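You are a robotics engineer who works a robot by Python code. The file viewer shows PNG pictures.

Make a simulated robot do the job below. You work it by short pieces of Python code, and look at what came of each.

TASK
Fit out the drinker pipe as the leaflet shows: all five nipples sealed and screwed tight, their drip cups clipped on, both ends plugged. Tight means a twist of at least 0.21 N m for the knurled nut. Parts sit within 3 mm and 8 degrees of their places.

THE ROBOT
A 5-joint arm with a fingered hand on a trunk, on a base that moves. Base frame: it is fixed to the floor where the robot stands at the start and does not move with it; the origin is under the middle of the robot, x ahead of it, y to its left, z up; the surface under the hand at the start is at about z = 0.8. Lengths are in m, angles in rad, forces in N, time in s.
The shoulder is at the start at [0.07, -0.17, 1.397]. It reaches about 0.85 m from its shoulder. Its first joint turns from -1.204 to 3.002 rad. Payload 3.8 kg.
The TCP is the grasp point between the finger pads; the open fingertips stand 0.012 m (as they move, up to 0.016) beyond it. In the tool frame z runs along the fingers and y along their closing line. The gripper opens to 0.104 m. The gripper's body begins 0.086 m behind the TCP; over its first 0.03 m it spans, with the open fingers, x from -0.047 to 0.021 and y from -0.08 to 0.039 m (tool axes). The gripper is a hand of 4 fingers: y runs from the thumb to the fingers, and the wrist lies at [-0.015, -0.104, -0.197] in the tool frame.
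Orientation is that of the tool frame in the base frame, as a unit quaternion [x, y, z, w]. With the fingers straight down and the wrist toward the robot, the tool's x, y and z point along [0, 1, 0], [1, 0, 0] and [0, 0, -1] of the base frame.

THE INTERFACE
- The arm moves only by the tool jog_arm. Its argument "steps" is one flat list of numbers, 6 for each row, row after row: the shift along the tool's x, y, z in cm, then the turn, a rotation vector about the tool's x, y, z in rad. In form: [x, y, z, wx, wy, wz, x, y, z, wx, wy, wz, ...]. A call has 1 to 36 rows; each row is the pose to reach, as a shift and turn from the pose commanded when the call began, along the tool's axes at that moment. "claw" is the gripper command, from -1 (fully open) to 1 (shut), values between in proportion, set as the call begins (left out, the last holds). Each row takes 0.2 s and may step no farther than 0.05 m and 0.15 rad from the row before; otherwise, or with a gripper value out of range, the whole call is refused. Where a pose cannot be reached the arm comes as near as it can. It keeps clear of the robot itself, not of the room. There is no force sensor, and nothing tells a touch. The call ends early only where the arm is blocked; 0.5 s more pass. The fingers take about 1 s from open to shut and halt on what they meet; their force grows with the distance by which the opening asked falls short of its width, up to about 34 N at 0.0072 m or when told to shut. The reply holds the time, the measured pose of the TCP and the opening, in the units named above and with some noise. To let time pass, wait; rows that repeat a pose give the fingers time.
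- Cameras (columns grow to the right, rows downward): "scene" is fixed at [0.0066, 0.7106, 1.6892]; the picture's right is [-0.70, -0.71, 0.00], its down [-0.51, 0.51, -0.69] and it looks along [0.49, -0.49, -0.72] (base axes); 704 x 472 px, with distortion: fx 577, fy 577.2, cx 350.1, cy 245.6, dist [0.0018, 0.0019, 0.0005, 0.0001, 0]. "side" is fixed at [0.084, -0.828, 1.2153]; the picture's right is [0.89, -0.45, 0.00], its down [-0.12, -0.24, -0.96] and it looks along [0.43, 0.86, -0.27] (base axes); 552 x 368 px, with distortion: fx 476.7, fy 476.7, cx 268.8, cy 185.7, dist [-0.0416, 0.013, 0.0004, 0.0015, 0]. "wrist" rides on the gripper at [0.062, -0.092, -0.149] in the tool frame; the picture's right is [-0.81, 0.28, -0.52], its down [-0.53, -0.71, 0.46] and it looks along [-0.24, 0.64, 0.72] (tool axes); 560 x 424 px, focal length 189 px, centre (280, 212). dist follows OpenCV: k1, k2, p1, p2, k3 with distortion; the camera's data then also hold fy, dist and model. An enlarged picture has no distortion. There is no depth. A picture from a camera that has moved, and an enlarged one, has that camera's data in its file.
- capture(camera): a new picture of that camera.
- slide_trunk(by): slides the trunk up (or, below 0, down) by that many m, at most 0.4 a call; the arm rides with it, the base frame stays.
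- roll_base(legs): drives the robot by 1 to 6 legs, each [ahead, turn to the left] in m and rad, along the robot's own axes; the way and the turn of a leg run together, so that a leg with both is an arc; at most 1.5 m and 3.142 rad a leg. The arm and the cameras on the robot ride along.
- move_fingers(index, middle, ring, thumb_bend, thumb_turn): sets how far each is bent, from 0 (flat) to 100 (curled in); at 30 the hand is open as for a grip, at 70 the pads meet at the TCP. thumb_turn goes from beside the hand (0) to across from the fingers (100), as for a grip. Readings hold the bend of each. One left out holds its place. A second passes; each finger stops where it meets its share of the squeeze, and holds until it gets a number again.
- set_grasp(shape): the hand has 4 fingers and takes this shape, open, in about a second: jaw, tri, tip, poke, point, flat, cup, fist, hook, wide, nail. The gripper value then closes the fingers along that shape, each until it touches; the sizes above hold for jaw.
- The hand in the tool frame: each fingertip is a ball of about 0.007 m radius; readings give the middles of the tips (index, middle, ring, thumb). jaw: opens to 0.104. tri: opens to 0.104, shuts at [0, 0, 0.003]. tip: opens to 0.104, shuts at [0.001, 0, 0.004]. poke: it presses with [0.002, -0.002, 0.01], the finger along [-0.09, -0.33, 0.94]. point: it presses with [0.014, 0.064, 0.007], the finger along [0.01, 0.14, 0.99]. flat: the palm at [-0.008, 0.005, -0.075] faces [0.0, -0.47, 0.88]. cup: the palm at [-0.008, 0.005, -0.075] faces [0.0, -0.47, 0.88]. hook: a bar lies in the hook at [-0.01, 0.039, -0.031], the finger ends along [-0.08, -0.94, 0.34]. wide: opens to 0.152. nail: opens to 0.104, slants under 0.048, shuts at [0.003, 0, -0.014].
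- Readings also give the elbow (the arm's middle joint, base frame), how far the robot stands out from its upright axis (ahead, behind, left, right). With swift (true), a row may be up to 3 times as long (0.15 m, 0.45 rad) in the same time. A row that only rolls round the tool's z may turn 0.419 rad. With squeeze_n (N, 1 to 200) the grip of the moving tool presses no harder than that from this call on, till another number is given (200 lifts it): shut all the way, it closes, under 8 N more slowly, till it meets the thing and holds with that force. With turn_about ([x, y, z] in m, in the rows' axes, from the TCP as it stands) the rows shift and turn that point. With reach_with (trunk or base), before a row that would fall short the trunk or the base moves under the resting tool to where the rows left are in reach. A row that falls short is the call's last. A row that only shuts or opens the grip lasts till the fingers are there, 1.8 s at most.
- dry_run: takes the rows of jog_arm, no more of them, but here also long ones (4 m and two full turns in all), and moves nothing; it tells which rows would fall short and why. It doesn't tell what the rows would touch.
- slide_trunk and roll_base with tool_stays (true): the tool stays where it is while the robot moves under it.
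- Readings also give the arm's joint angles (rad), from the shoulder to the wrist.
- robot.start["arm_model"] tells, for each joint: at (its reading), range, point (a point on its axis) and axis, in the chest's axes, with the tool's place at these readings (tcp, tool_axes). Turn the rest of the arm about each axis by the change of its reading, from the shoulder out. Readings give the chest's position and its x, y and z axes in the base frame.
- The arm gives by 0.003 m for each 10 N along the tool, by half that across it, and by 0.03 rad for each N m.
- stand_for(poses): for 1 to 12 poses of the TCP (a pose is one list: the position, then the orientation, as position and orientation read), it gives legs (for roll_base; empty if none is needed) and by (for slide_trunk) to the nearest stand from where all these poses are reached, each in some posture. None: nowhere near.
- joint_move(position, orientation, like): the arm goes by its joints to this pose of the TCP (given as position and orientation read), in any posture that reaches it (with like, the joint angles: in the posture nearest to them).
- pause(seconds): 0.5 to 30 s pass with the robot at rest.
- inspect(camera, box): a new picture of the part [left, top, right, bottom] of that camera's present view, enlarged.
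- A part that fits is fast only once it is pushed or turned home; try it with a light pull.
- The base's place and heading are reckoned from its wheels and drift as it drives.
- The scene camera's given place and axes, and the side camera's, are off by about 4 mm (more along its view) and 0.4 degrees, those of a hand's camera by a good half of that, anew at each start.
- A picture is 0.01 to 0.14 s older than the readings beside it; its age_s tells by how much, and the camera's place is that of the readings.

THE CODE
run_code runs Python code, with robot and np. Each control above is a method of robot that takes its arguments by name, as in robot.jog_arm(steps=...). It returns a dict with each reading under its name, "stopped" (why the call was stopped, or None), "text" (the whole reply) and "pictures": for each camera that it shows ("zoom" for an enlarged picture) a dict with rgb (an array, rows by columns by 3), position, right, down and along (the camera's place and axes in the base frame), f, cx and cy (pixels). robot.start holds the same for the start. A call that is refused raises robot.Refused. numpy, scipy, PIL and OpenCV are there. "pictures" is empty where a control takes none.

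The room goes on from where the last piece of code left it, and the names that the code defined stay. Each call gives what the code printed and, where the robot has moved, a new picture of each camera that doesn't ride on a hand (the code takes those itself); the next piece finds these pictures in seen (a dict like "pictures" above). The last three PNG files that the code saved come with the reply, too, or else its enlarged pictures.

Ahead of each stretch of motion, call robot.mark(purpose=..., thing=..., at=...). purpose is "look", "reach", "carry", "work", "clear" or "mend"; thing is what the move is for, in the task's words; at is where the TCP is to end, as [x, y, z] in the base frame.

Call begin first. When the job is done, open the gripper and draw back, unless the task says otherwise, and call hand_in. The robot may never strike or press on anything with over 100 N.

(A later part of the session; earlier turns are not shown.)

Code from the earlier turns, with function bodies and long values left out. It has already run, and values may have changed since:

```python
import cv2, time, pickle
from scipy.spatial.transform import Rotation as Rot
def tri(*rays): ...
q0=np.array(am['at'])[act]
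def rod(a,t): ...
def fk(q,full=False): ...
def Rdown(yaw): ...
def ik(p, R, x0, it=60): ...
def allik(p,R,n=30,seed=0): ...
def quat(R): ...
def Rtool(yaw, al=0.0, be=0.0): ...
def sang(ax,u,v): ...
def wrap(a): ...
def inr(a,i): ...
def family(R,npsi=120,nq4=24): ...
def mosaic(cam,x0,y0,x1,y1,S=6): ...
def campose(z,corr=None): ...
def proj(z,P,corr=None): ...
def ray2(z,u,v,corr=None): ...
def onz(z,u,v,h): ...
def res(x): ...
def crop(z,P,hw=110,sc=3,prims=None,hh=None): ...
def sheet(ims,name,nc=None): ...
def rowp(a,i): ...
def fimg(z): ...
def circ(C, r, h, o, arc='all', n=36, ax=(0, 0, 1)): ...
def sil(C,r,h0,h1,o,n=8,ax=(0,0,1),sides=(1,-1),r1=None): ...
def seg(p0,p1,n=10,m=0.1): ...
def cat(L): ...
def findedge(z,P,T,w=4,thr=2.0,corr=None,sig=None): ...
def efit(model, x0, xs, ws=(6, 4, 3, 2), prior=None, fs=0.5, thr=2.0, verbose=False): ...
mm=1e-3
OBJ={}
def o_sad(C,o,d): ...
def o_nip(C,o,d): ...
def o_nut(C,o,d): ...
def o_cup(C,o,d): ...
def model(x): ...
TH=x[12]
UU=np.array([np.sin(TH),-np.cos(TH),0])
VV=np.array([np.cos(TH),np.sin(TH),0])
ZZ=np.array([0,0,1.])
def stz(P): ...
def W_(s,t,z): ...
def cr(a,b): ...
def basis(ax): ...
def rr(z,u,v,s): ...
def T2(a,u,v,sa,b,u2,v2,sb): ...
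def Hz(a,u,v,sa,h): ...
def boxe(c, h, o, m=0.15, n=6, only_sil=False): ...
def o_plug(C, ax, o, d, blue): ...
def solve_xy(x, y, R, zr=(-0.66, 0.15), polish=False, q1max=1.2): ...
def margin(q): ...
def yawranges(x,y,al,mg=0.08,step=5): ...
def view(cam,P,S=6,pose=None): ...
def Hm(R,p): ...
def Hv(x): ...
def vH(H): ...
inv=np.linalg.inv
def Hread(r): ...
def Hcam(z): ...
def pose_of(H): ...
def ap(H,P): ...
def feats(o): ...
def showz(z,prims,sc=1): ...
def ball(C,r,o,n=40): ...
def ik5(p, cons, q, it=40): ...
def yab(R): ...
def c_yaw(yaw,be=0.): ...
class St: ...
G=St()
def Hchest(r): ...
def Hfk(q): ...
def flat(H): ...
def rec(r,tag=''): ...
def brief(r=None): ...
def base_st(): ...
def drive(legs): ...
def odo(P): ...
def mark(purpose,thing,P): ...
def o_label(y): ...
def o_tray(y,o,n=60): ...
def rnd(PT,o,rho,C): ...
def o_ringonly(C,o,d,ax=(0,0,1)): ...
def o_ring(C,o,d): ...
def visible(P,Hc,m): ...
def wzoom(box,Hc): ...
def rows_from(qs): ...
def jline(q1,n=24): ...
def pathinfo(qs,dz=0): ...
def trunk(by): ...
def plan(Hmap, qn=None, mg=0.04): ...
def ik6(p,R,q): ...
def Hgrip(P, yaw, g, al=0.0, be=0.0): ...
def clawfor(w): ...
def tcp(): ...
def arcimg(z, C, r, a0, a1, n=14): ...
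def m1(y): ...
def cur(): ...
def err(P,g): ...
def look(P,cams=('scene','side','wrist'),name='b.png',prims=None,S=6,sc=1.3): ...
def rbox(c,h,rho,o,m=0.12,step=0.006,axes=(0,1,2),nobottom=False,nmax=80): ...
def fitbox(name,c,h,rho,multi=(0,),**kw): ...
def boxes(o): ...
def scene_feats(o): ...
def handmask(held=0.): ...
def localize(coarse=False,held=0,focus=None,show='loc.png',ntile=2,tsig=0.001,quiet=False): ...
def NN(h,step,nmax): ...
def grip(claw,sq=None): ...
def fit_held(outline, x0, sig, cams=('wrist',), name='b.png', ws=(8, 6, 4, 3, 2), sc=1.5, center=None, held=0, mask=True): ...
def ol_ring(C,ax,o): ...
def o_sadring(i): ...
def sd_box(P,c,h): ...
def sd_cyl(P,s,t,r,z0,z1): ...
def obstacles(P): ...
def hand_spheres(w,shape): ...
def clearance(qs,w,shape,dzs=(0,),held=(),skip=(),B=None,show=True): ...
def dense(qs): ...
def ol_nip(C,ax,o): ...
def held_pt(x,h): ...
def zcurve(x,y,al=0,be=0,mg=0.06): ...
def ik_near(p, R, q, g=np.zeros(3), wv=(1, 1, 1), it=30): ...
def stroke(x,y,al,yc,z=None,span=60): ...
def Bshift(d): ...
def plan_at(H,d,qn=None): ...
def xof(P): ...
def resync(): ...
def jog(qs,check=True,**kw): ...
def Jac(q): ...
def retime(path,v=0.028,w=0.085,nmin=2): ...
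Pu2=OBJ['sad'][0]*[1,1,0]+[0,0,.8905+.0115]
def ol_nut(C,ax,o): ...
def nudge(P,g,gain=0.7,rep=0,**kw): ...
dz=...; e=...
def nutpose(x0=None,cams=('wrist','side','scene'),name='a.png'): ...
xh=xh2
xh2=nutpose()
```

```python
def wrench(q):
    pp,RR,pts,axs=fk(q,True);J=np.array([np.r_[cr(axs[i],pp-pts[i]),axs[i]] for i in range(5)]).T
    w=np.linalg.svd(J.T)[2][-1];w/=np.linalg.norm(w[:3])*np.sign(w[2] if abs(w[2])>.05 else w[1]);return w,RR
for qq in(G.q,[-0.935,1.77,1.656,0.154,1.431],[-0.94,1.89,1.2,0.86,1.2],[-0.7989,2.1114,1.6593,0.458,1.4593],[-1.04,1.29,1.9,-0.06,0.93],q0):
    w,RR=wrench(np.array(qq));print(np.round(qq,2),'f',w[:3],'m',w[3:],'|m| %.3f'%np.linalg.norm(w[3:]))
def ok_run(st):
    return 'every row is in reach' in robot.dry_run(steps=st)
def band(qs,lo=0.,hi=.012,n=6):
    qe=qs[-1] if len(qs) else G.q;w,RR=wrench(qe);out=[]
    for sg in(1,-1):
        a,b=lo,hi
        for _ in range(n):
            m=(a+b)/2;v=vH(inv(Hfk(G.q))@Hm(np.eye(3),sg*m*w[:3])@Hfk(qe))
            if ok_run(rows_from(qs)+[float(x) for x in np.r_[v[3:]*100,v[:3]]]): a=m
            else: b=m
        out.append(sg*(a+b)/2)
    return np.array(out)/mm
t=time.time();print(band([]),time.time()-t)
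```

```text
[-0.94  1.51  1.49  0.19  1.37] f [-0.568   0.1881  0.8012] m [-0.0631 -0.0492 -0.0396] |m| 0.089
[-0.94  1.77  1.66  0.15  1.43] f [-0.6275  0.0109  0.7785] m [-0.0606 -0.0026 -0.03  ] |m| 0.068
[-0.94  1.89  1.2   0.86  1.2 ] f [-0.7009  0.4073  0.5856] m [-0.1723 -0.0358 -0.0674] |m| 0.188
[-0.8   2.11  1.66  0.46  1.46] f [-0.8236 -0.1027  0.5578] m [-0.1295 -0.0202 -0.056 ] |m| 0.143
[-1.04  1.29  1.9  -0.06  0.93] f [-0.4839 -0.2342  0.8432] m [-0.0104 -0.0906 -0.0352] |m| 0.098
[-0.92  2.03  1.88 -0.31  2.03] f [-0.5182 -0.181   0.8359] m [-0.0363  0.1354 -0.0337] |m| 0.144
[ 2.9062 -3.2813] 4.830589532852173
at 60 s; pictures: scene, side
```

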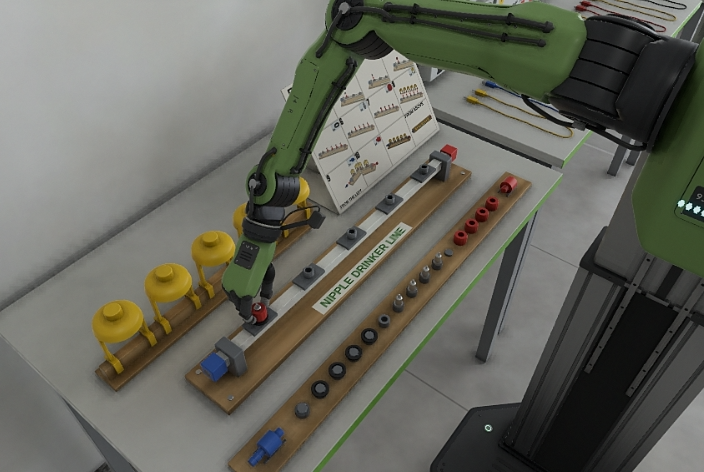

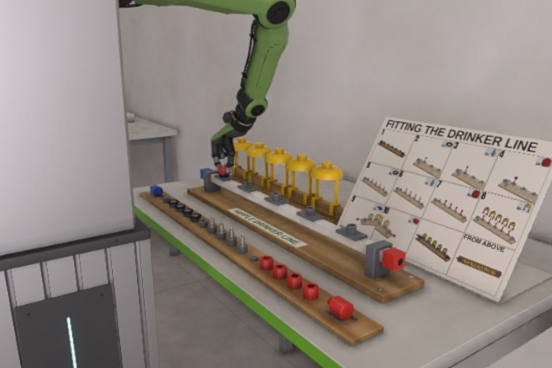

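```python
def yawof(H=None):
    H=cur() if H is None else H;return np.degrees(wrap(np.arctan2(H[1,1],H[0,1])-TH-np.pi/2))
def albe(H):
    up=H[:3,:3].T@ZZ;return np.degrees([np.arctan2(up[0],-up[2]),np.arcsin(-up[1])])
def turn_path(Pm,g,y0,y1,wv=(3,1,30),q=None,dzper=0.,al=0.,step=2.5):
    q=G.q if q is None else q;n=int(abs(y1-y0)/step)+1;out=[];Bi=inv(G.B)
    for yw in np.linspace(y0,y1,n+1)[1:]:
        p=ap(Bi,Pm+[0,0,dzper*(y0-yw)/360]);R=Bi[:3,:3]@Rtool(TH+np.pi/2+np.radians(yw),np.radians(al))
        q,er,ep=ik_near(p,R,q,g,wv);assert ep<2e-4 and margin(q)>0.02,(yw,ep,q);out.append(q)
    return out
def pinfo(path,k=4):
    for q in path[::k]+[path[-1]]:
        H=G.B@Hfk(q);print('yaw %.0f'%yawof(H),'al,be',np.round(albe(H),1),'q',np.round(q,2),'|m| %.3f'%np.linalg.norm(wrench(q)[0][3:]))
gT=np.array([xh2[0],xh2[1],.0035]);Pm=ap(cur(),gT);print(yawof(),albe(cur()),stz(Pm))
path=turn_path(Pm,gT,yawof(),-40);pinfo(path,2)
print('pure pivot option');pinfo(turn_path(Pm,gT,yawof(),65,wv=(30,1,30)),3)
```

```text
10.111581533403827 [-0.0032 -0.0447] [-0.0002 -0.0003  0.895 ]
yaw 8 al,be [1.3 0.1] q [-0.94  1.51  1.48  0.18  1.42] |m| 0.089
yaw 3 al,be [3.9 0.3] q [-0.94  1.51  1.48  0.17  1.51] |m| 0.090
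yaw -2 al,be [6.6 0.6] q [-0.94  1.5   1.48  0.17  1.6 ] |m| 0.092
yaw -7 al,be [9.5 1. ] q [-0.93  1.49  1.47  0.16  1.68] |m| 0.095
yaw -11 al,be [12.4  1.5] q [-0.93  1.48  1.47  0.16  1.77] |m| 0.098
yaw -16 al,be [15.6  2.2] q [-0.92  1.46  1.46  0.16  1.85] |m| 0.102
yaw -20 al,be [18.8  3.1] q [-0.91  1.45  1.45  0.17  1.94] |m| 0.107
yaw -25 al,be [22.   4.2] q [-0.91  1.43  1.44  0.17  2.02] |m| 0.111
yaw -29 al,be [25.   5.6] q [-0.9   1.41  1.43  0.18  2.11] |m| 0.115
yaw -33 al,be [27.5  7.5] q [-0.9   1.41  1.43  0.17  2.19] |m| 0.115
yaw -37 al,be [29.1  9.6] q [-0.91  1.41  1.44  0.15  2.29] |m| 0.111
yaw -37 al,be [29.1  9.6] q [-0.91  1.41  1.44  0.15  2.29] |m| 0.111
pure pivot option
yaw 13 al,be [-1.4 -0. ] q [-0.94  1.52  1.49  0.2   1.33] |m| 0.088
yaw 20 al,be [-5.3 -0. ] q [-0.94  1.52  1.49  0.22  1.18] |m| 0.088
yaw 28 al,be [-9.1 -0. ] q [-0.94  1.51  1.49  0.25  1.03] |m| 0.089
yaw 35 al,be [-12.9  -0. ] q [-0.93  1.5   1.48  0.29  0.88] |m| 0.092
yaw 43 al,be [-17.1   0. ] q [-0.92  1.48  1.47  0.34  0.72] |m| 0.096
yaw 50 al,be [-21.7   0. ] q [-0.91  1.46  1.45  0.39  0.55] |m| 0.103
yaw 57 al,be [-27.3   0. ] q [-0.89  1.42  1.43  0.46  0.36] |m| 0.112
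yaw 65 al,be [-34.9   0. ] q [-0.86  1.35  1.39  0.55  0.14] |m| 0.126
yaw 65 al,be [-34.9   0. ] q [-0.86  1.35  1.39  0.55  0.14] |m| 0.126
at 60 s; pictures: none, as the robot has not moved
```

```python
def turn(path,w=0.1,**kw):
    qs=retime([G.q]+path,v=.02,w=w);return jog(qs,**kw)
def ol_nutfix(C,ax,o):
    T=C+.0085*ax
    if np.linalg.norm(o-C)<0.4: return cat([circ(T,.01244,0,o,(-90,60),18,ax),circ(T,.01366,-.02,o,(-70,30),12,ax)])
    return cat([sil(T,.0139,-.011,-.017,o,5,ax),circ(T,.01366,-.02,o,(-65,65),14,ax),circ(T,.01244,0,o,'all',24,ax)])
def nutworld(i,h0,cams=('side','scene'),name='a.png',sc=3.2,ws=(6,4,3,2)):
    base=OBJ['sad'][i]*[1,1,0]+[0,0,.8806+.0115];Zs=[view(c,base+[0,0,.004],6,pose_of(cur()@G.X)) for c in cams];x0=np.array([0,0,h0*mm,0,0])
    def m1(x): 
        ax=Rot.from_rotvec(x[3]*UU+x[4]*VV).apply(ZZ);return [(z,)+ol_nutfix(base+x[0]*UU+x[1]*VV+x[2]*ZZ,ax,campose(z)[1]) for z in Zs],None
    x,inf=efit(m1,x0,[mm]*3+[.03]*2,ws=ws,prior=lambda x:(x-x0)/[.0005,.0005,.003,.03,.03]);G.V=Zs
    print('nut %d: s,t mm'%(i+1),np.round(x[:2]/mm,2),'gap %.2f mm'%(x[2]/mm),'lean',np.round(np.degrees(x[3:]),1),'inl %.2f n %d'%(inf['inl'],inf['n']))
    if name: sheet([crop(z,base+[0,0,.004],90 if z['cam']!='wrist' else 150,sc if z['cam']!='wrist' else sc*.6,[P[::2]]) for z,P,T in m1(x)[0]],name)
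    return x[2]/mm
nutworld(0,6,name=None)
path=turn_path(Pm,gT,yawof(),-20,wv=(10,1,30))
clearance(path,.026,'tip',skip=('sad0',))
mark('work','knurled nut 1',ap(cur(),[0,0,0]))
turn(path);brief();print(G.last['fingertips'])
localize(focus=OBJ['sad'][0],held=24,ntile=2,show=None)
nutworld(0,6,cams=('side','scene','wrist'))
```

```text
nut 1: s,t mm [ 0.15 -0.17] gap 5.77 mm lean [-0.3 -0.2] inl 0.86 n 80
clearance [('plate0', 11.0, 12), ('pipe', 15.9, 12), ('brL0', 33.3, 3)]
t 61.8 dq [-0.006  0.009  0.003  0.001  0.012] dpose(tool) mm [ 2.   0.1 -1.1] mrad [6.  3.3 3.4] chest [0.0709, 0.0033, 1.3569] cz 1.3560 w 0.0245 bend [62.0, 100.0, 100.0, 61.0, 100.0]
[[0.0003, 0.0172, 0.003], [-0.0092, -0.0027, -0.0591], [-0.0249, -0.0034, -0.0653], [-0.0002, -0.0186, 0.0035]]
loc: tcp stz [0.0008 0.0028 0.896 ] vs pred mm [ 0.67  0.72 -1.76] dyaw -1.3 tilt [0.5 1. ] n 829 inl 0.83 med 0.33
nut 1: s,t mm [ 0.22 -0.2 ] gap 5.55 mm lean [-0.3  0.4] inl 0.75 n 113
at 62 s; pictures: scene, side, a.png
```

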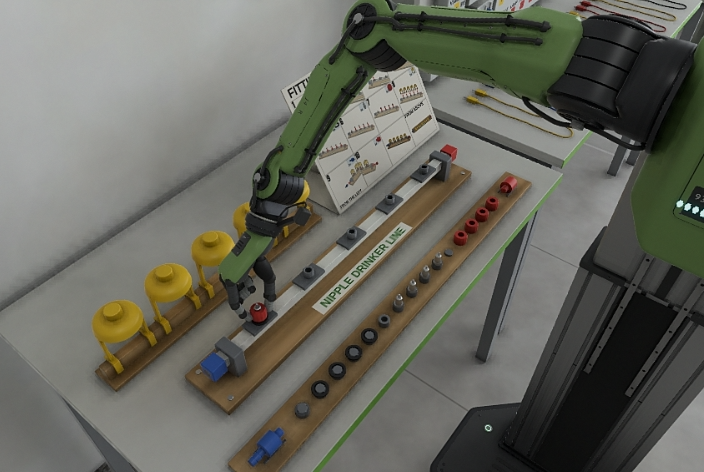

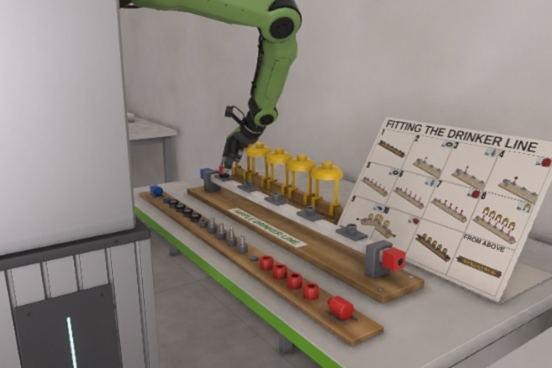

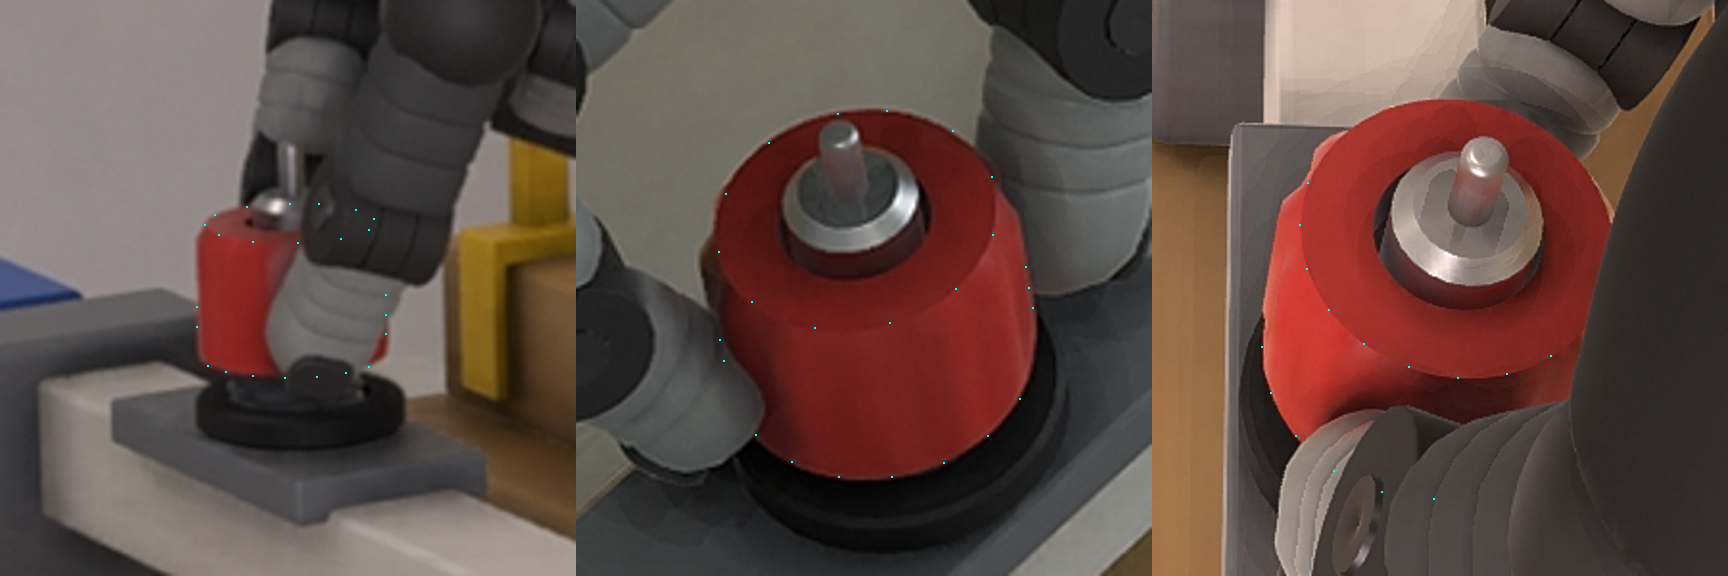

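```python
gT=np.array([0.0002,-0.0005,.0035]);ZG=.8938
def Pnut(i): return OBJ['sad'][i]*[1,1,0]+[0,0,ZG]
def blend(path,n=6):
    # ease the offset between the present pose and the path out over its first n points
    return path
def back(i,y1,wopen=.038,show=False):
    P0_=ap(cur(),gT);y0=yawof();n=int(abs(y1-y0)/2.5)+1;q=G.q;path=[];Bi=inv(G.B)
    for k,yw in enumerate(np.linspace(y0,y1,n+1)[1:]):
        f=min(1,(k+1)/8);R=Bi[:3,:3]@Rtool(TH+np.pi/2+np.radians(yw))
        q,er,ep=ik_near(ap(Bi,P0_*(1-f)+f*Pnut(i)),R,q,gT,(10,1,30));assert ep<2e-4 and margin(q)>.02;path.append(q)
    c=clearance(path[::2],wopen,'tip',skip=('sad%d'%i,),show=show);assert c>.003,c
    qs=retime([G.q]+path,v=.02,w=.135);return jog([G.q]+qs,claw=clawfor(wopen))
def stroke_(i,y1,sq,w=.12):
    path=turn_path(ap(cur(),gT),gT,yawof(),y1,wv=(10,1,30),dzper=-.003)
    qs=retime([G.q]+path,v=.02,w=w);return jog([G.q]+qs,claw=1,squeeze_n=sq)
back(0,58,show=True);brief();print(yawof(),albe(cur()))
localize(focus=OBJ['sad'][0],held=24,ntile=2,show=None);e,dz=err(Pnut(0),gT)
g_=nutworld(0,5.5,name='b.png',cams=('side','scene','wrist'))
if np.hypot(*e)<.002:
    stroke_(0,-24,10);brief();print(G.last['fingertips'])
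    localize(focus=OBJ['sad'][0],held=24,ntile=2,show=None);e,dz=err(Pnut(0),gT)
    g_=nutworld(0,5,cams=('side','scene','wrist'))
```

```text
clearance [('plate0', 9.3, 0), ('pipe', 14.1, 0), ('brL0', 29.4, 3)]
t 66.1 dq [-0.003 -0.001 -0.     0.005 -0.002] dpose(tool) mm [ 1.8 -0.9 -0.7] mrad [-3.7  2.7 -5. ] chest [0.0708, 0.0052, 1.3569] cz 1.3560 w 0.0397 bend [55.0, 93.0, 95.0, 55.0, 100.0]
57.940227215915 [-27.3696   0.1345]
loc: tcp stz [ 0.0012 -0.0014  0.8964] vs pred mm [ 0.2  -0.22 -0.65] dyaw 2.9 tilt [0.3 1.6] n 936 inl 0.85 med 0.32
target - grip: tool x,y mm [-0.29 -0.07] dz mm 0.6
nut 1: s,t mm [ 0.02 -0.16] gap 5.74 mm lean [ 0.1 -0.4] inl 0.84 n 107
t 70.5 dq [-0.002 -0.     0.003 -0.001  0.001] dpose(tool) mm [ 0.6 -2.1  0.7] mrad [2.2 1.3 0.6] chest [0.0706, 0.0051, 1.3569] cz 1.3560 w 0.024 bend [61.0, 100.0, 100.0, 61.0, 100.0]
[[0.0008, 0.0175, 0.0046], [-0.009, -0.0033, -0.0579], [-0.026, -0.005, -0.0665], [0.0, -0.0197, 0.0027]]
loc: tcp stz [0.0008 0.0019 0.8942] vs pred mm [ 0.35  0.3  -1.27] dyaw -2.5 tilt [ 0.4 -0.3] n 871 inl 0.85 med 0.31
target - grip: tool x,y mm [0.27 0.45] dz mm 2.6
nut 1: s,t mm [ 0.   -0.05] gap 5.17 mm lean [-0.3  0. ] inl 0.80 n 109
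at 70 s; pictures: scene, side, b.png, a.png
```

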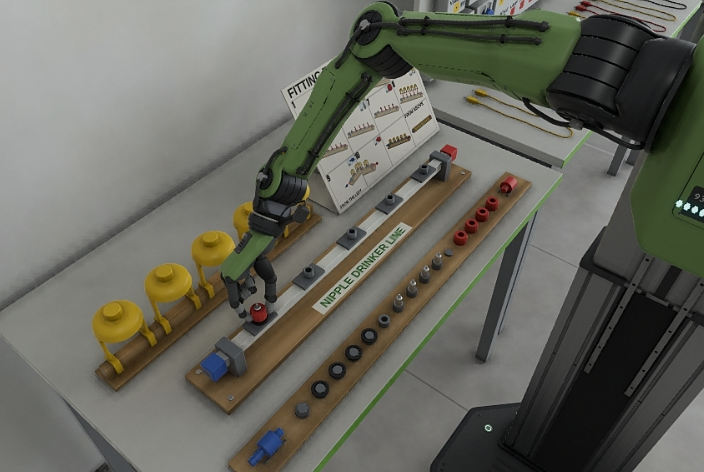

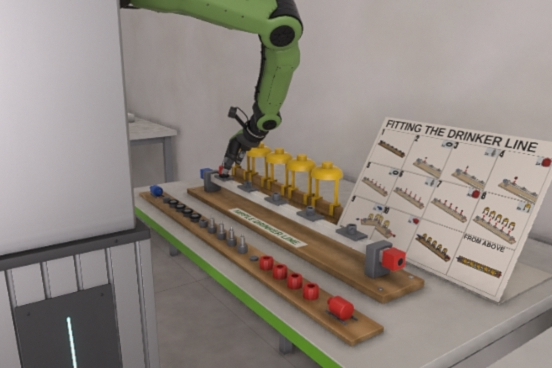

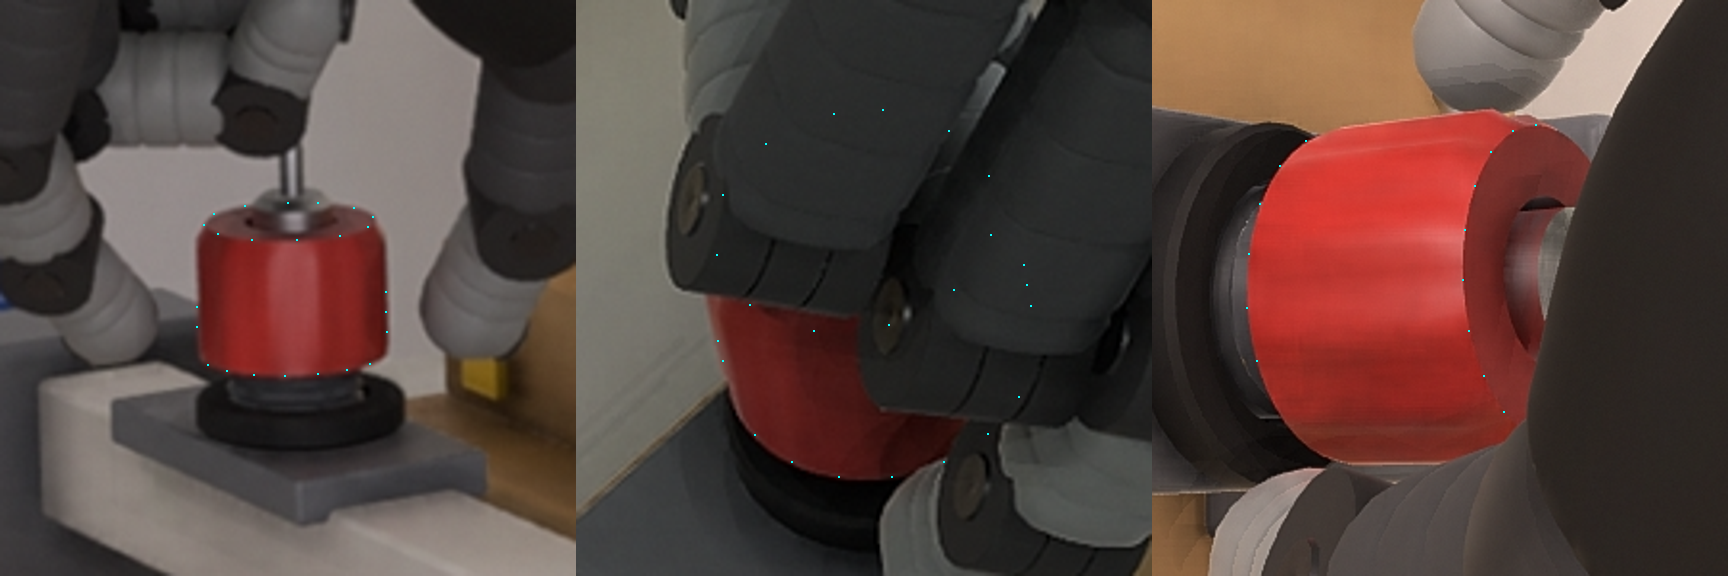

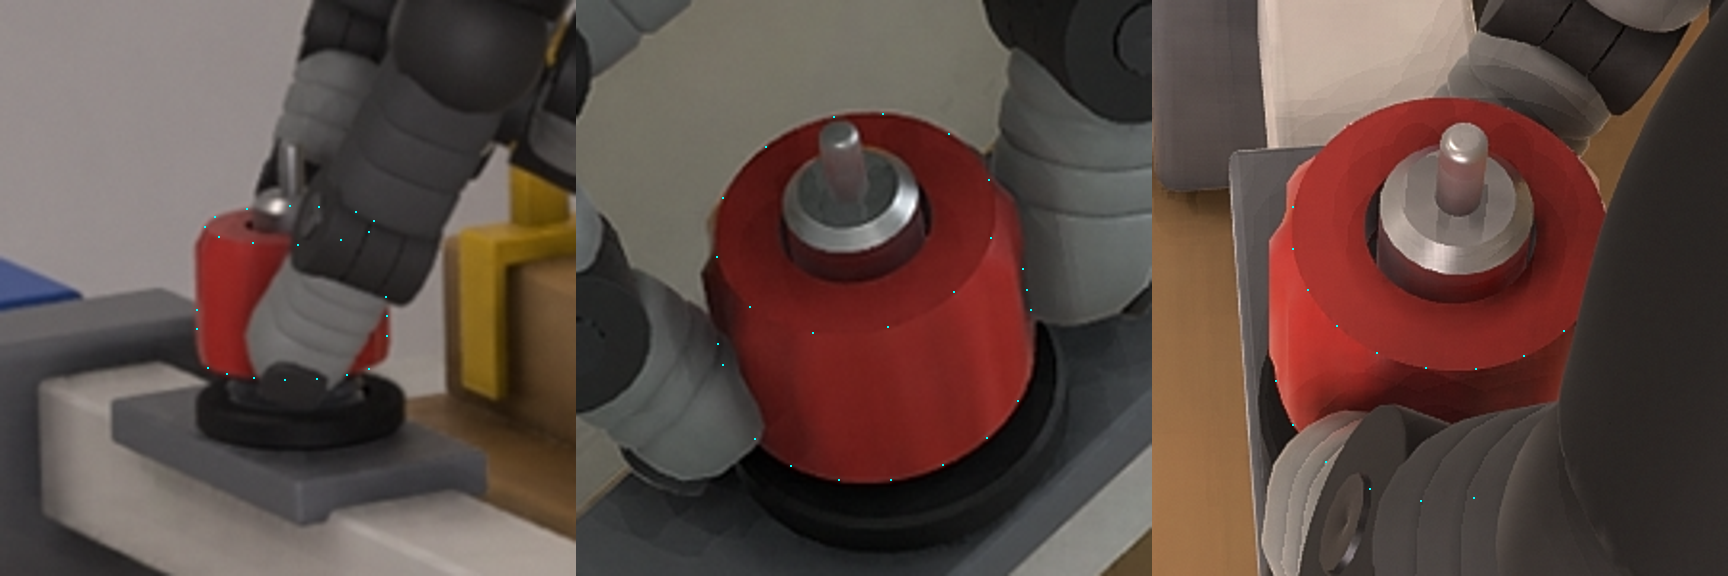

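```python
gTh=np.array([0,-.0515,.0025]);YO=48
def updir(): return Rtool(TH+np.pi/2+np.radians(YO))
yv=updir()[:,1]
Pst=Pnut(0)+[0,0,-.0005]-.027*yv
q,dz=plan(Hgrip(Pst,YO,gTh));print(q,dz)
# rise out of the pinch while turning
P0_=ap(cur(),gT);P1_=ap(G.B@Hfk(q),gT);y0=yawof();path=[];qq=G.q;Bi=inv(G.B)
a0=albe(cur())[0]
for f in np.linspace(0,1,31)[1:]:
    R=Bi[:3,:3]@Rtool(TH+np.pi/2+np.radians(y0+(YO-y0)*f),np.radians(a0*(1-f)))
    qq,er,ep=ik_near(ap(Bi,P0_+(P1_-P0_)*[f**2,f**2,f]),R,qq,gT,(10,1,30));path.append(qq)
print(np.abs(path[-1]-q).max());pinfo(path,6)
clearance(path,.088,'tip');clearance(path[:10],.06,'tip');clearance([q],.088,'tip',dzs=np.linspace(0,dz,6))
```

```text
[-1.014   1.7486  1.3353  0.7068  1.0451] -0.04942773263427191
5.101010058794486e-09
yaw -22 al,be [26.1 -0. ] q [-0.83  1.34  1.37  0.31  1.91] |m| 0.146
yaw -7 al,be [17.4 -0. ] q [-0.9   1.46  1.39  0.35  1.75] |m| 0.129
yaw 7 al,be [11.8 -0. ] q [-0.94  1.55  1.38  0.43  1.57] |m| 0.132
yaw 22 al,be [7.2 0. ] q [-0.97  1.63  1.36  0.53  1.39] |m| 0.140
yaw 36 al,be [3.2 0. ] q [-0.99  1.69  1.35  0.63  1.2 ] |m| 0.150
yaw 48 al,be [-0.  0.] q [-1.01  1.75  1.34  0.71  1.05] |m| 0.159
clearance [('brL0', 14.5, 0), ('pipe', 15.6, 0), ('plate0', 17.7, 0)]
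clearance [('plate0', 10.3, 0), ('pipe', 14.4, 0), ('sad0', 19.3, 0)]
clearance [('sad0', 9.1, 0), ('plate0', 9.5, 0), ('pipe', 15.7, 0)]
at 70 s; pictures: none, as the robot has not moved
```

```python
qs=retime([G.q]+path,v=.025,w=.125)
jog([G.q]+qs,claw=clawfor(.088));brief();print(G.last['fingertips'])
trunk(dz);brief()
localize(focus=OBJ['sad'][0],held=24,ntile=2,show=None)
gTh=np.array(G.last['fingertips'][3]);print(gTh,stz(ap(cur(),gTh)))
nutworld(0,5.2,name=None,cams=('side','scene'))
look(ap(cur(),gTh)+[0,0,.01],prims=lambda o:[ball(ap(cur(),gTh),.007,o)[0]])
```

```text
t 74.6 dq [-0.004  0.003 -0.002  0.005  0.006] dpose(tool) mm [ 1.  -0.4 -0.2] mrad [ 0.3  7.  -1. ] chest [0.0707, 0.0051, 1.3569] cz 1.3560 w 0.087 bend [36.0, 93.0, 95.0, 37.0, 98.0]
[[0.0007, 0.0516, 0.004], [-0.0091, -0.0035, -0.0477], [-0.0252, -0.0066, -0.0546], [-0.0004, -0.0516, 0.0036]]
t 75.8 dq [-0.004  0.002 -0.     0.003  0.007] dpose(tool) mm [ 0.1 -2.   1.1] mrad [-1.5 10.7  0.7] chest [0.0685, 0.0047, 1.3076] cz 1.3066 w 0.087 bend [36.0, 93.0, 95.0, 37.0, 98.0]
loc: tcp stz [-0.017  -0.0187  0.8978] vs pred mm [-0.63 -0.52  1.99] dyaw -1.3 tilt [0.9 2.4] n 898 inl 0.77 med 0.39
[-0.0004 -0.0516  0.0036] [0.0173 0.0198 0.8942]
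nut 1: s,t mm [ 0.54 -0.13] gap 5.40 mm lean [ 0.3 -0.1] inl 0.74 n 69
at 76 s; pictures: scene, side, b.png
```

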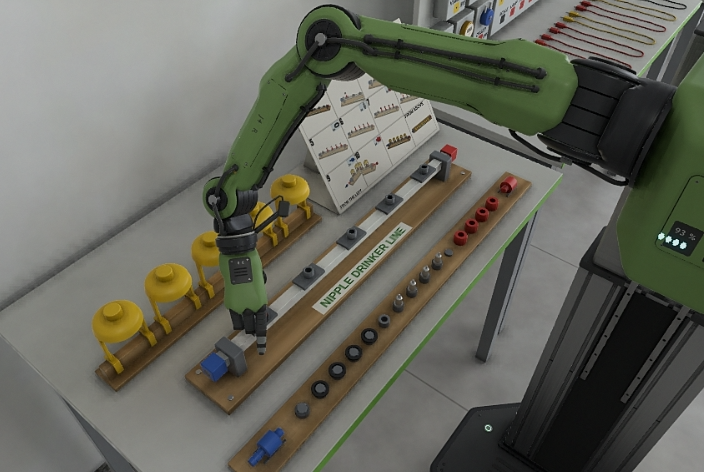

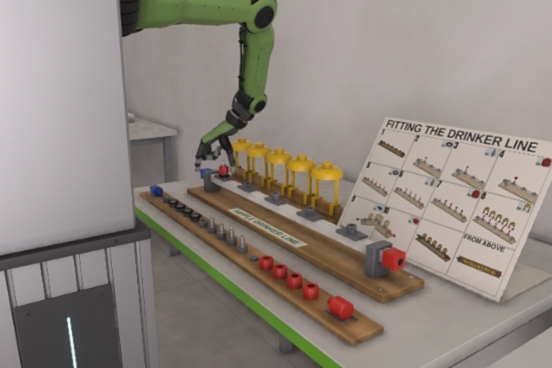

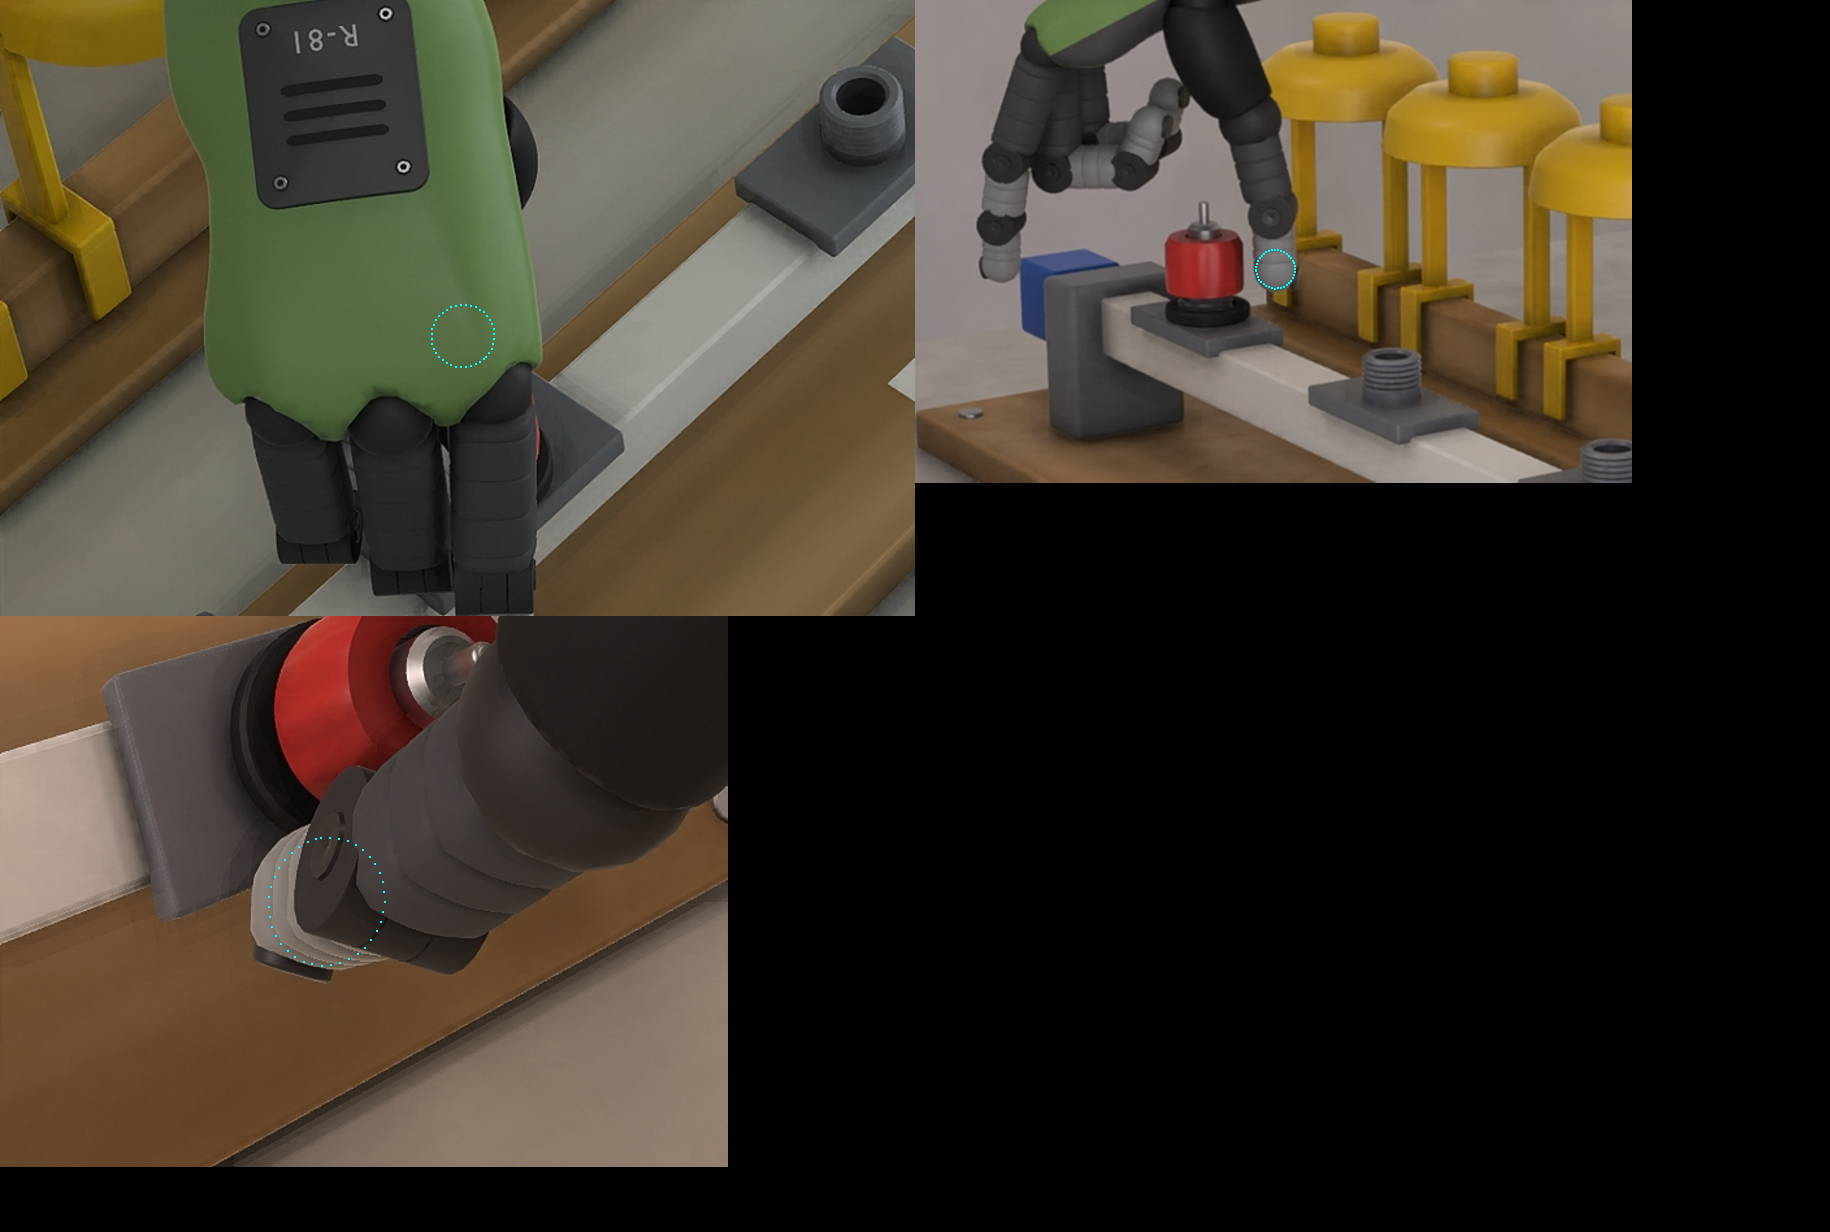

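```python
def orbit_path(i,turns,R=.0195,z0=.896,z1=.8935,lead=True,out=False,step=20):
    C=OBJ['sad'][i]*[1,1,0];p0=ap(cur(),gTh);a0=np.arctan2(*(p0-C)[1::-1]);r0=np.hypot(*(p0-C)[:2]);n=int(round(turns*360/step))
    Bi=inv(G.B);Rr=Bi[:3,:3]@updir();q=G.q;qs=[]
    for k in range(1,n+1):
        a=a0-np.radians(step)*k;f=min(1,k/2) if lead else 1;r=r0+(R-r0)*f
        if out and k>=n-1: r=R+(.0265-R)*(k-n+2)/2
        z=z0+(z1-z0)*k/n;z=p0[2]+(z-p0[2])*min(1,k/2)
        q,er,ep=ik_near(ap(Bi,C+[r*np.cos(a),r*np.sin(a),z]),Rr,q,gTh,(1,1,.35));assert ep<2e-4 and margin(q)>.03;qs.append(q)
    return qs
gTh=np.array([-.0002,-.0516,.0034])
qs=orbit_path(0,1,z1=.8942);pinfo(qs,3);clearance(qs,.088,'tip',skip=('sad0',))
mark('work','knurled nut 1',ap(G.B@Hfk(qs[-1]),[0,0,0]))
jog(qs);brief();print(G.last['fingertips'])
localize(focus=OBJ['sad'][0],held=24,ntile=2,show=None);p=stz(ap(cur(),G.last['fingertips'][3]));print('thumb',p,np.hypot(*p[:2]))
nutworld(0,3.5,cams=('side','wrist'),ws=(9,6,4,3,2))
```

```text
yaw 50 al,be [ 1.6 -0.7] q [-1.02  1.76  1.34  0.75  1.03] |m| 0.165
yaw 52 al,be [ 3.  -1.3] q [-1.02  1.78  1.39  0.73  1.04] |m| 0.163
yaw 48 al,be [-0.1  0. ] q [-0.99  1.79  1.47  0.57  1.09] |m| 0.138
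yaw 39 al,be [-5.6  0.7] q [-0.94  1.75  1.52  0.37  1.14] |m| 0.102
yaw 36 al,be [-7.2  0.6] q [-0.93  1.73  1.48  0.37  1.14] |m| 0.100
yaw 42 al,be [-3.5  1. ] q [-0.98  1.74  1.39  0.55  1.09] |m| 0.135
yaw 47 al,be [-0.4  0.1] q [-1.01  1.75  1.36  0.67  1.05] |m| 0.154
clearance [('plate0', 11.0, 17), ('pipe', 16.0, 17), ('brL0', 20.9, 14)]
t 80.4 dq [-0.002  0.002  0.002 -0.001  0.003] dpose(tool) mm [-0.3  0.5  1.9] mrad [ 1.6  3.2 -0.1] chest [0.0707, 0.0041, 1.3087] cz 1.3066 w 0.0887 bend [36.0, 93.0, 95.0, 36.0, 98.0]
[[0.0007, 0.0516, 0.004], [-0.0091, -0.0035, -0.0477], [-0.0252, -0.0066, -0.0546], [0.0001, -0.0536, 0.0029]]
loc: tcp stz [-0.0216 -0.0224  0.8976] vs pred mm [0.19 1.19 0.14] dyaw -1.5 tilt [0.4 1.8] n 870 inl 0.85 med 0.32
thumb [0.0147 0.017  0.8948] 0.022514319152447528
nut 1: s,t mm [ 0.19 -0.02] gap 4.93 mm lean [-0.1 -0.3] inl 0.82 n 73
at 80 s; pictures: scene, side, a.png
```

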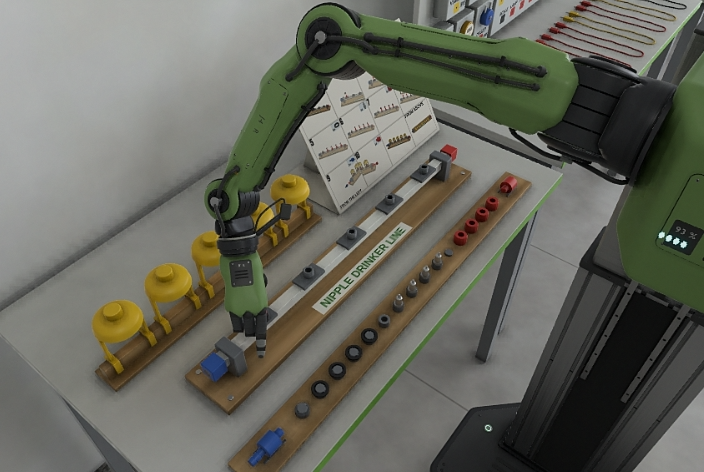

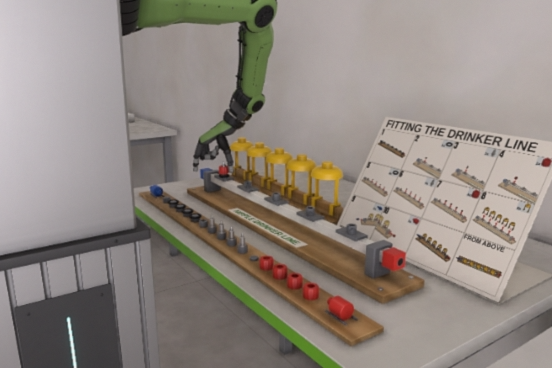

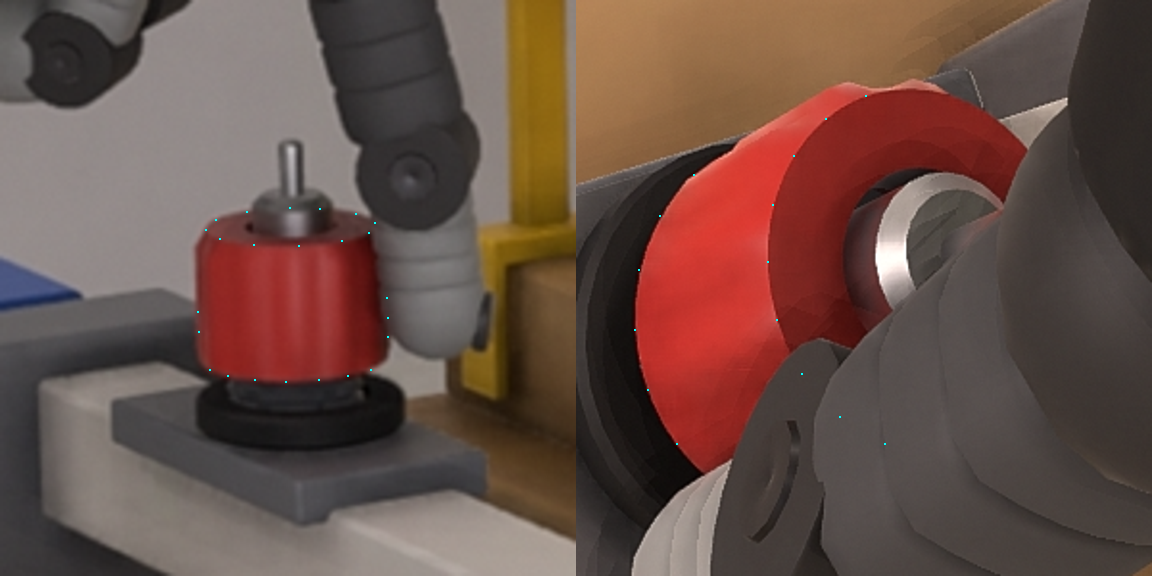

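```python
def ikpt(P,g,q,wv=(1,1,.35)):
    Bi=inv(G.B);q,er,ep=ik_near(ap(Bi,P),Bi[:3,:3]@updir(),q,g,wv);assert ep<2e-4 and margin(q)>.03;return q
q=ikpt(Pnut(0),gT,G.q);qs=retime(jline(q),v=.015)
jog(qs);grip(clawfor(.033))
localize(focus=OBJ['sad'][0],held=24,ntile=2,show=None);e,dz=err(Pnut(0),gT);print(yawof(),albe(cur()))
def roll_path(i,halves,R=.0175,amp=50,first=0,z0=ZG,z1=ZG,Ro=.0225):
    C=OBJ['sad'][i]*[1,1,0];ft=np.array(G.last['fingertips']);g={0:ft[3].copy(),1:ft[0].copy()};q=G.q;qs=[]
    for k in g: g[k][0]=.0002;g[k][2]=.0036
    az=TH+np.pi/2+np.radians(YO)
    for h in range(halves):
        k=(h+first)%2;a0=az+(np.pi if k==0 else 0)
        for r,a in [(Ro,amp+4)]+[(R,a) for a in np.linspace(amp-4,-amp+4,5)]+[(Ro,-amp-4)]:
            an=a0+np.radians(a);q=ikpt(C+[r*np.cos(an),r*np.sin(an),z0+(z1-z0)*h/max(1,halves-1)],g[k],q);qs.append(q)
    qs.append(ikpt(C+[0,0,z1],gT,q));return qs
qs=roll_path(0,2);pinfo(qs,2);clearance(qs,.033,'tip',skip=('sad0',))
g0_=nutworld(0,4.9,cams=('side','wrist'),name=None)
jog(qs);brief();print(G.last['fingertips'])
localize(focus=OBJ['sad'][0],held=24,ntile=2,show=None)
g1_=nutworld(0,3.8,cams=('side','wrist'),ws=(9,6,4,3,2))
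```

```text
grip t 83.6 w 0.0337 bend [58.0, 93.0, 95.0, 57.0, 100.0] tips [[-0.0003, 0.0219, 0.004], [-0.0085, -0.0037, -0.0474], [-0.0252, -0.0066, -0.0546], [0.0, -0.0236, 0.0022]]
loc: tcp stz [-0.0013 -0.0013  0.8961] vs pred mm [-0.85 -1.11 -1.19] dyaw 5.0 tilt [0.7 0.1] n 964 inl 0.84 med 0.26
target - grip: tool x,y mm [-0.07 -1.4 ] dz mm 1.2
49.67055769993449 [ 0.3104 -0.3461]
yaw 43 al,be [-1.9  0.9] q [-1.    1.73  1.3   0.67  1.09] |m| 0.154
yaw 47 al,be [-0.3  0.1] q [-1.02  1.73  1.28  0.75  1.03] |m| 0.165
yaw 52 al,be [ 1.6 -1. ] q [-1.04  1.74  1.27  0.83  0.99] |m| 0.175
yaw 55 al,be [ 3. -2.] q [-1.06  1.75  1.28  0.87  0.95] |m| 0.181
yaw 54 al,be [ 1.3 -1.2] q [-1.06  1.72  1.22  0.89  0.94] |m| 0.182
yaw 50 al,be [ 0.4 -0.4] q [-1.04  1.72  1.24  0.82  0.99] |m| 0.175
yaw 46 al,be [-0.4  0.3] q [-1.02  1.71  1.23  0.79  1.03] |m| 0.170
yaw 50 al,be [ 0.5 -0.4] q [-1.03  1.73  1.26  0.81  1.  ] |m| 0.173
yaw 50 al,be [ 0.5 -0.4] q [-1.03  1.73  1.26  0.81  1.  ] |m| 0.173
clearance [('plate0', 9.5, 7), ('pipe', 14.3, 0), ('brL0', 21.0, 0)]
nut 1: s,t mm [-0.2  -0.07] gap 4.93 mm lean [ 0.1 -0.4] inl 0.95 n 75
t 86.9 dq [-0.     0.003 -0.004  0.009  0.006] dpose(tool) mm [ 1.3  0.4 -0.8] mrad [-0.7  7.6 -1.1] chest [0.0703, 0.0051, 1.3065] cz 1.3066 w 0.0321 bend [57.0, 93.0, 95.0, 57.0, 100.0]
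[[-0.0004, 0.0234, 0.0033], [-0.0085, -0.0037, -0.0474], [-0.0252, -0.0066, -0.0546], [0.0, -0.0236, 0.0022]]
loc: tcp stz [-0.0006  0.0002  0.8987] vs pred mm [-0.1   0.39  1.36] dyaw -2.1 tilt [1.4 2.2] n 988 inl 0.80 med 0.36
nut 1: s,t mm [-0.37 -0.29] gap 4.76 mm lean [ 0.5 -0.5] inl 0.84 n 75
at 87 s; pictures: scene, side, a.png
```

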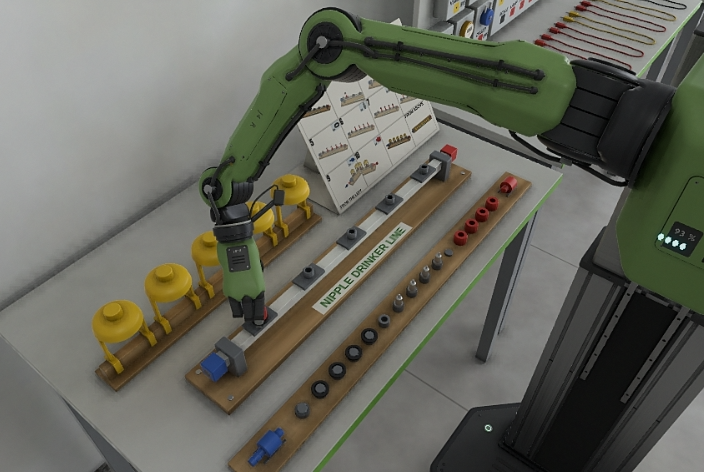

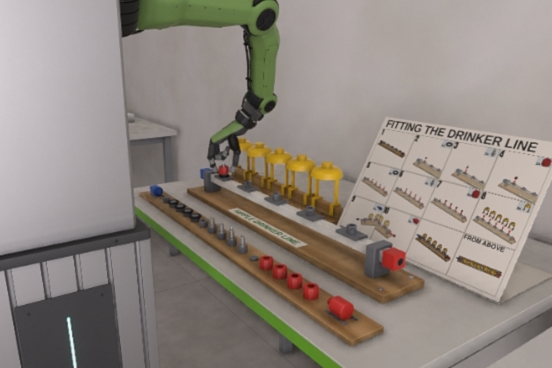

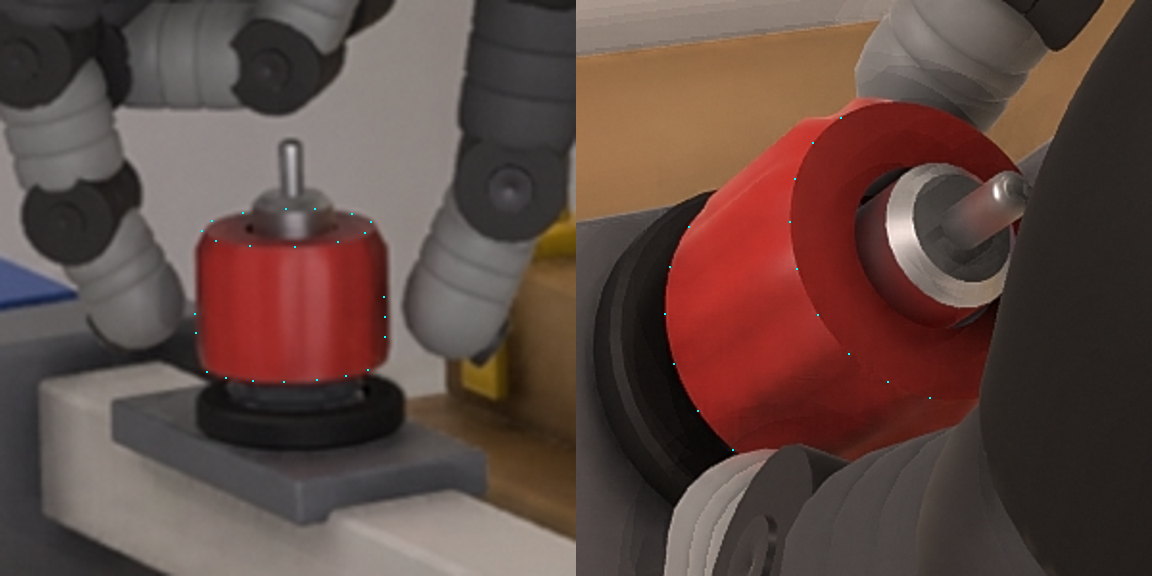

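```python
pinfo(turn_path(Pnut(0),gT,yawof(),80,wv=(10,1,30)),3);pinfo(turn_path(Pnut(0),gT,yawof(),-5,wv=(10,1,30)),4)
def back(i,y1,wopen=.036,show=False,opening=True):
    P0_=ap(cur(),gT);y0=yawof();n=int(abs(y1-y0)/2.5)+1;q=G.q;path=[];Bi=inv(G.B)
    for k,yw in enumerate(np.linspace(y0,y1,n+1)[1:]):
        f=min(1,(k+1)/8);R=Bi[:3,:3]@Rtool(TH+np.pi/2+np.radians(yw))
        q,er,ep=ik_near(ap(Bi,P0_*(1-f)+f*Pnut(i)),R,q,gT,(10,1,30));assert ep<2e-4 and margin(q)>.02;path.append(q)
    c=clearance(path[::2],wopen,'tip',skip=('sad%d'%i,),show=show);assert c>.003,c
    qs=retime([G.q]+path,v=.02,w=.135);return jog(([G.q] if opening else [])+qs,claw=clawfor(wopen))
back(0,72,show=True)
localize(focus=OBJ['sad'][0],held=24,ntile=2,show=None);e,dz=err(Pnut(0),gT);print(yawof(),albe(cur()))
stroke_(0,0,14);brief();print(G.last['fingertips'])
localize(focus=OBJ['sad'][0],held=24,ntile=2,show=None);e,dz=err(Pnut(0),gT)
g_=nutworld(0,4.2,cams=('side','scene','wrist'))
```

```text
yaw 52 al,be [-0.4  0. ] q [-1.04  1.73  1.26  0.81  0.96] |m| 0.172
yaw 59 al,be [-3.6  0. ] q [-1.05  1.75  1.26  0.83  0.83] |m| 0.173
yaw 66 al,be [-7.   0.1] q [-1.06  1.75  1.25  0.86  0.7 ] |m| 0.174
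yaw 73 al,be [-10.9   0.2] q [-1.07  1.75  1.25  0.89  0.56] |m| 0.175
yaw 80 al,be [-15.8   0.4] q [-1.07  1.74  1.25  0.91  0.4 ] |m| 0.176
yaw 80 al,be [-15.8   0.4] q [-1.07  1.74  1.25  0.91  0.4 ] |m| 0.176
yaw 47 al,be [ 1.7 -0. ] q [-1.03  1.72  1.26  0.79  1.04] |m| 0.171
yaw 37 al,be [ 6. -0.] q [-1.01  1.7   1.26  0.76  1.21] |m| 0.171
yaw 27 al,be [10.6 -0. ] q [-0.99  1.66  1.26  0.73  1.37] |m| 0.171
yaw 17 al,be [15.5 -0. ] q [-0.96  1.62  1.26  0.71  1.53] |m| 0.172
yaw 7 al,be [21.2  0. ] q [-0.93  1.57  1.25  0.69  1.69] |m| 0.174
yaw -2 al,be [27.9  0.1] q [-0.88  1.49  1.23  0.69  1.83] |m| 0.180
yaw -5 al,be [29.8  0.1] q [-0.87  1.47  1.22  0.7   1.87] |m| 0.182
clearance [('plate0', 11.8, 1), ('pipe', 17.9, 0), ('brL0', 41.6, 0)]
loc: tcp stz [ 0.0001 -0.0011  0.8975] vs pred mm [-0.14 -0.47  0.25] dyaw -3.1 tilt [1.2 2.3] n 1123 inl 0.84 med 0.32
target - grip: tool x,y mm [-0.03 -0.5 ] dz mm -0.3
71.80182399822255 [-10.2691   0.1959]
t 92.6 dq [-0.     0.002 -0.001  0.003  0.005] dpose(tool) mm [ 0.1  0.6 -0.6] mrad [1.8 6.6 1.7] chest [0.0713, 0.0037, 1.3066] cz 1.3066 w 0.0194 bend [61.0, 100.0, 100.0, 61.0, 100.0]
[[0.0025, 0.0167, 0.0047], [-0.008, -0.0018, -0.0584], [-0.0243, -0.004, -0.0668], [0.0012, -0.0182, 0.0013]]
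loc: tcp stz [-0.0005  0.0023  0.8952] vs pred mm [ 0.14  1.1  -1.35] dyaw 1.7 tilt [0.9 0.6] n 938 inl 0.83 med 0.28
target - grip: tool x,y mm [ 0.57 -0.01] dz mm 1.7
nut 1: s,t mm [ 0.04 -0.27] gap 4.60 mm lean [ 0.1 -1.4] inl 0.79 n 105
at 93 s; pictures: scene, side, a.png
```

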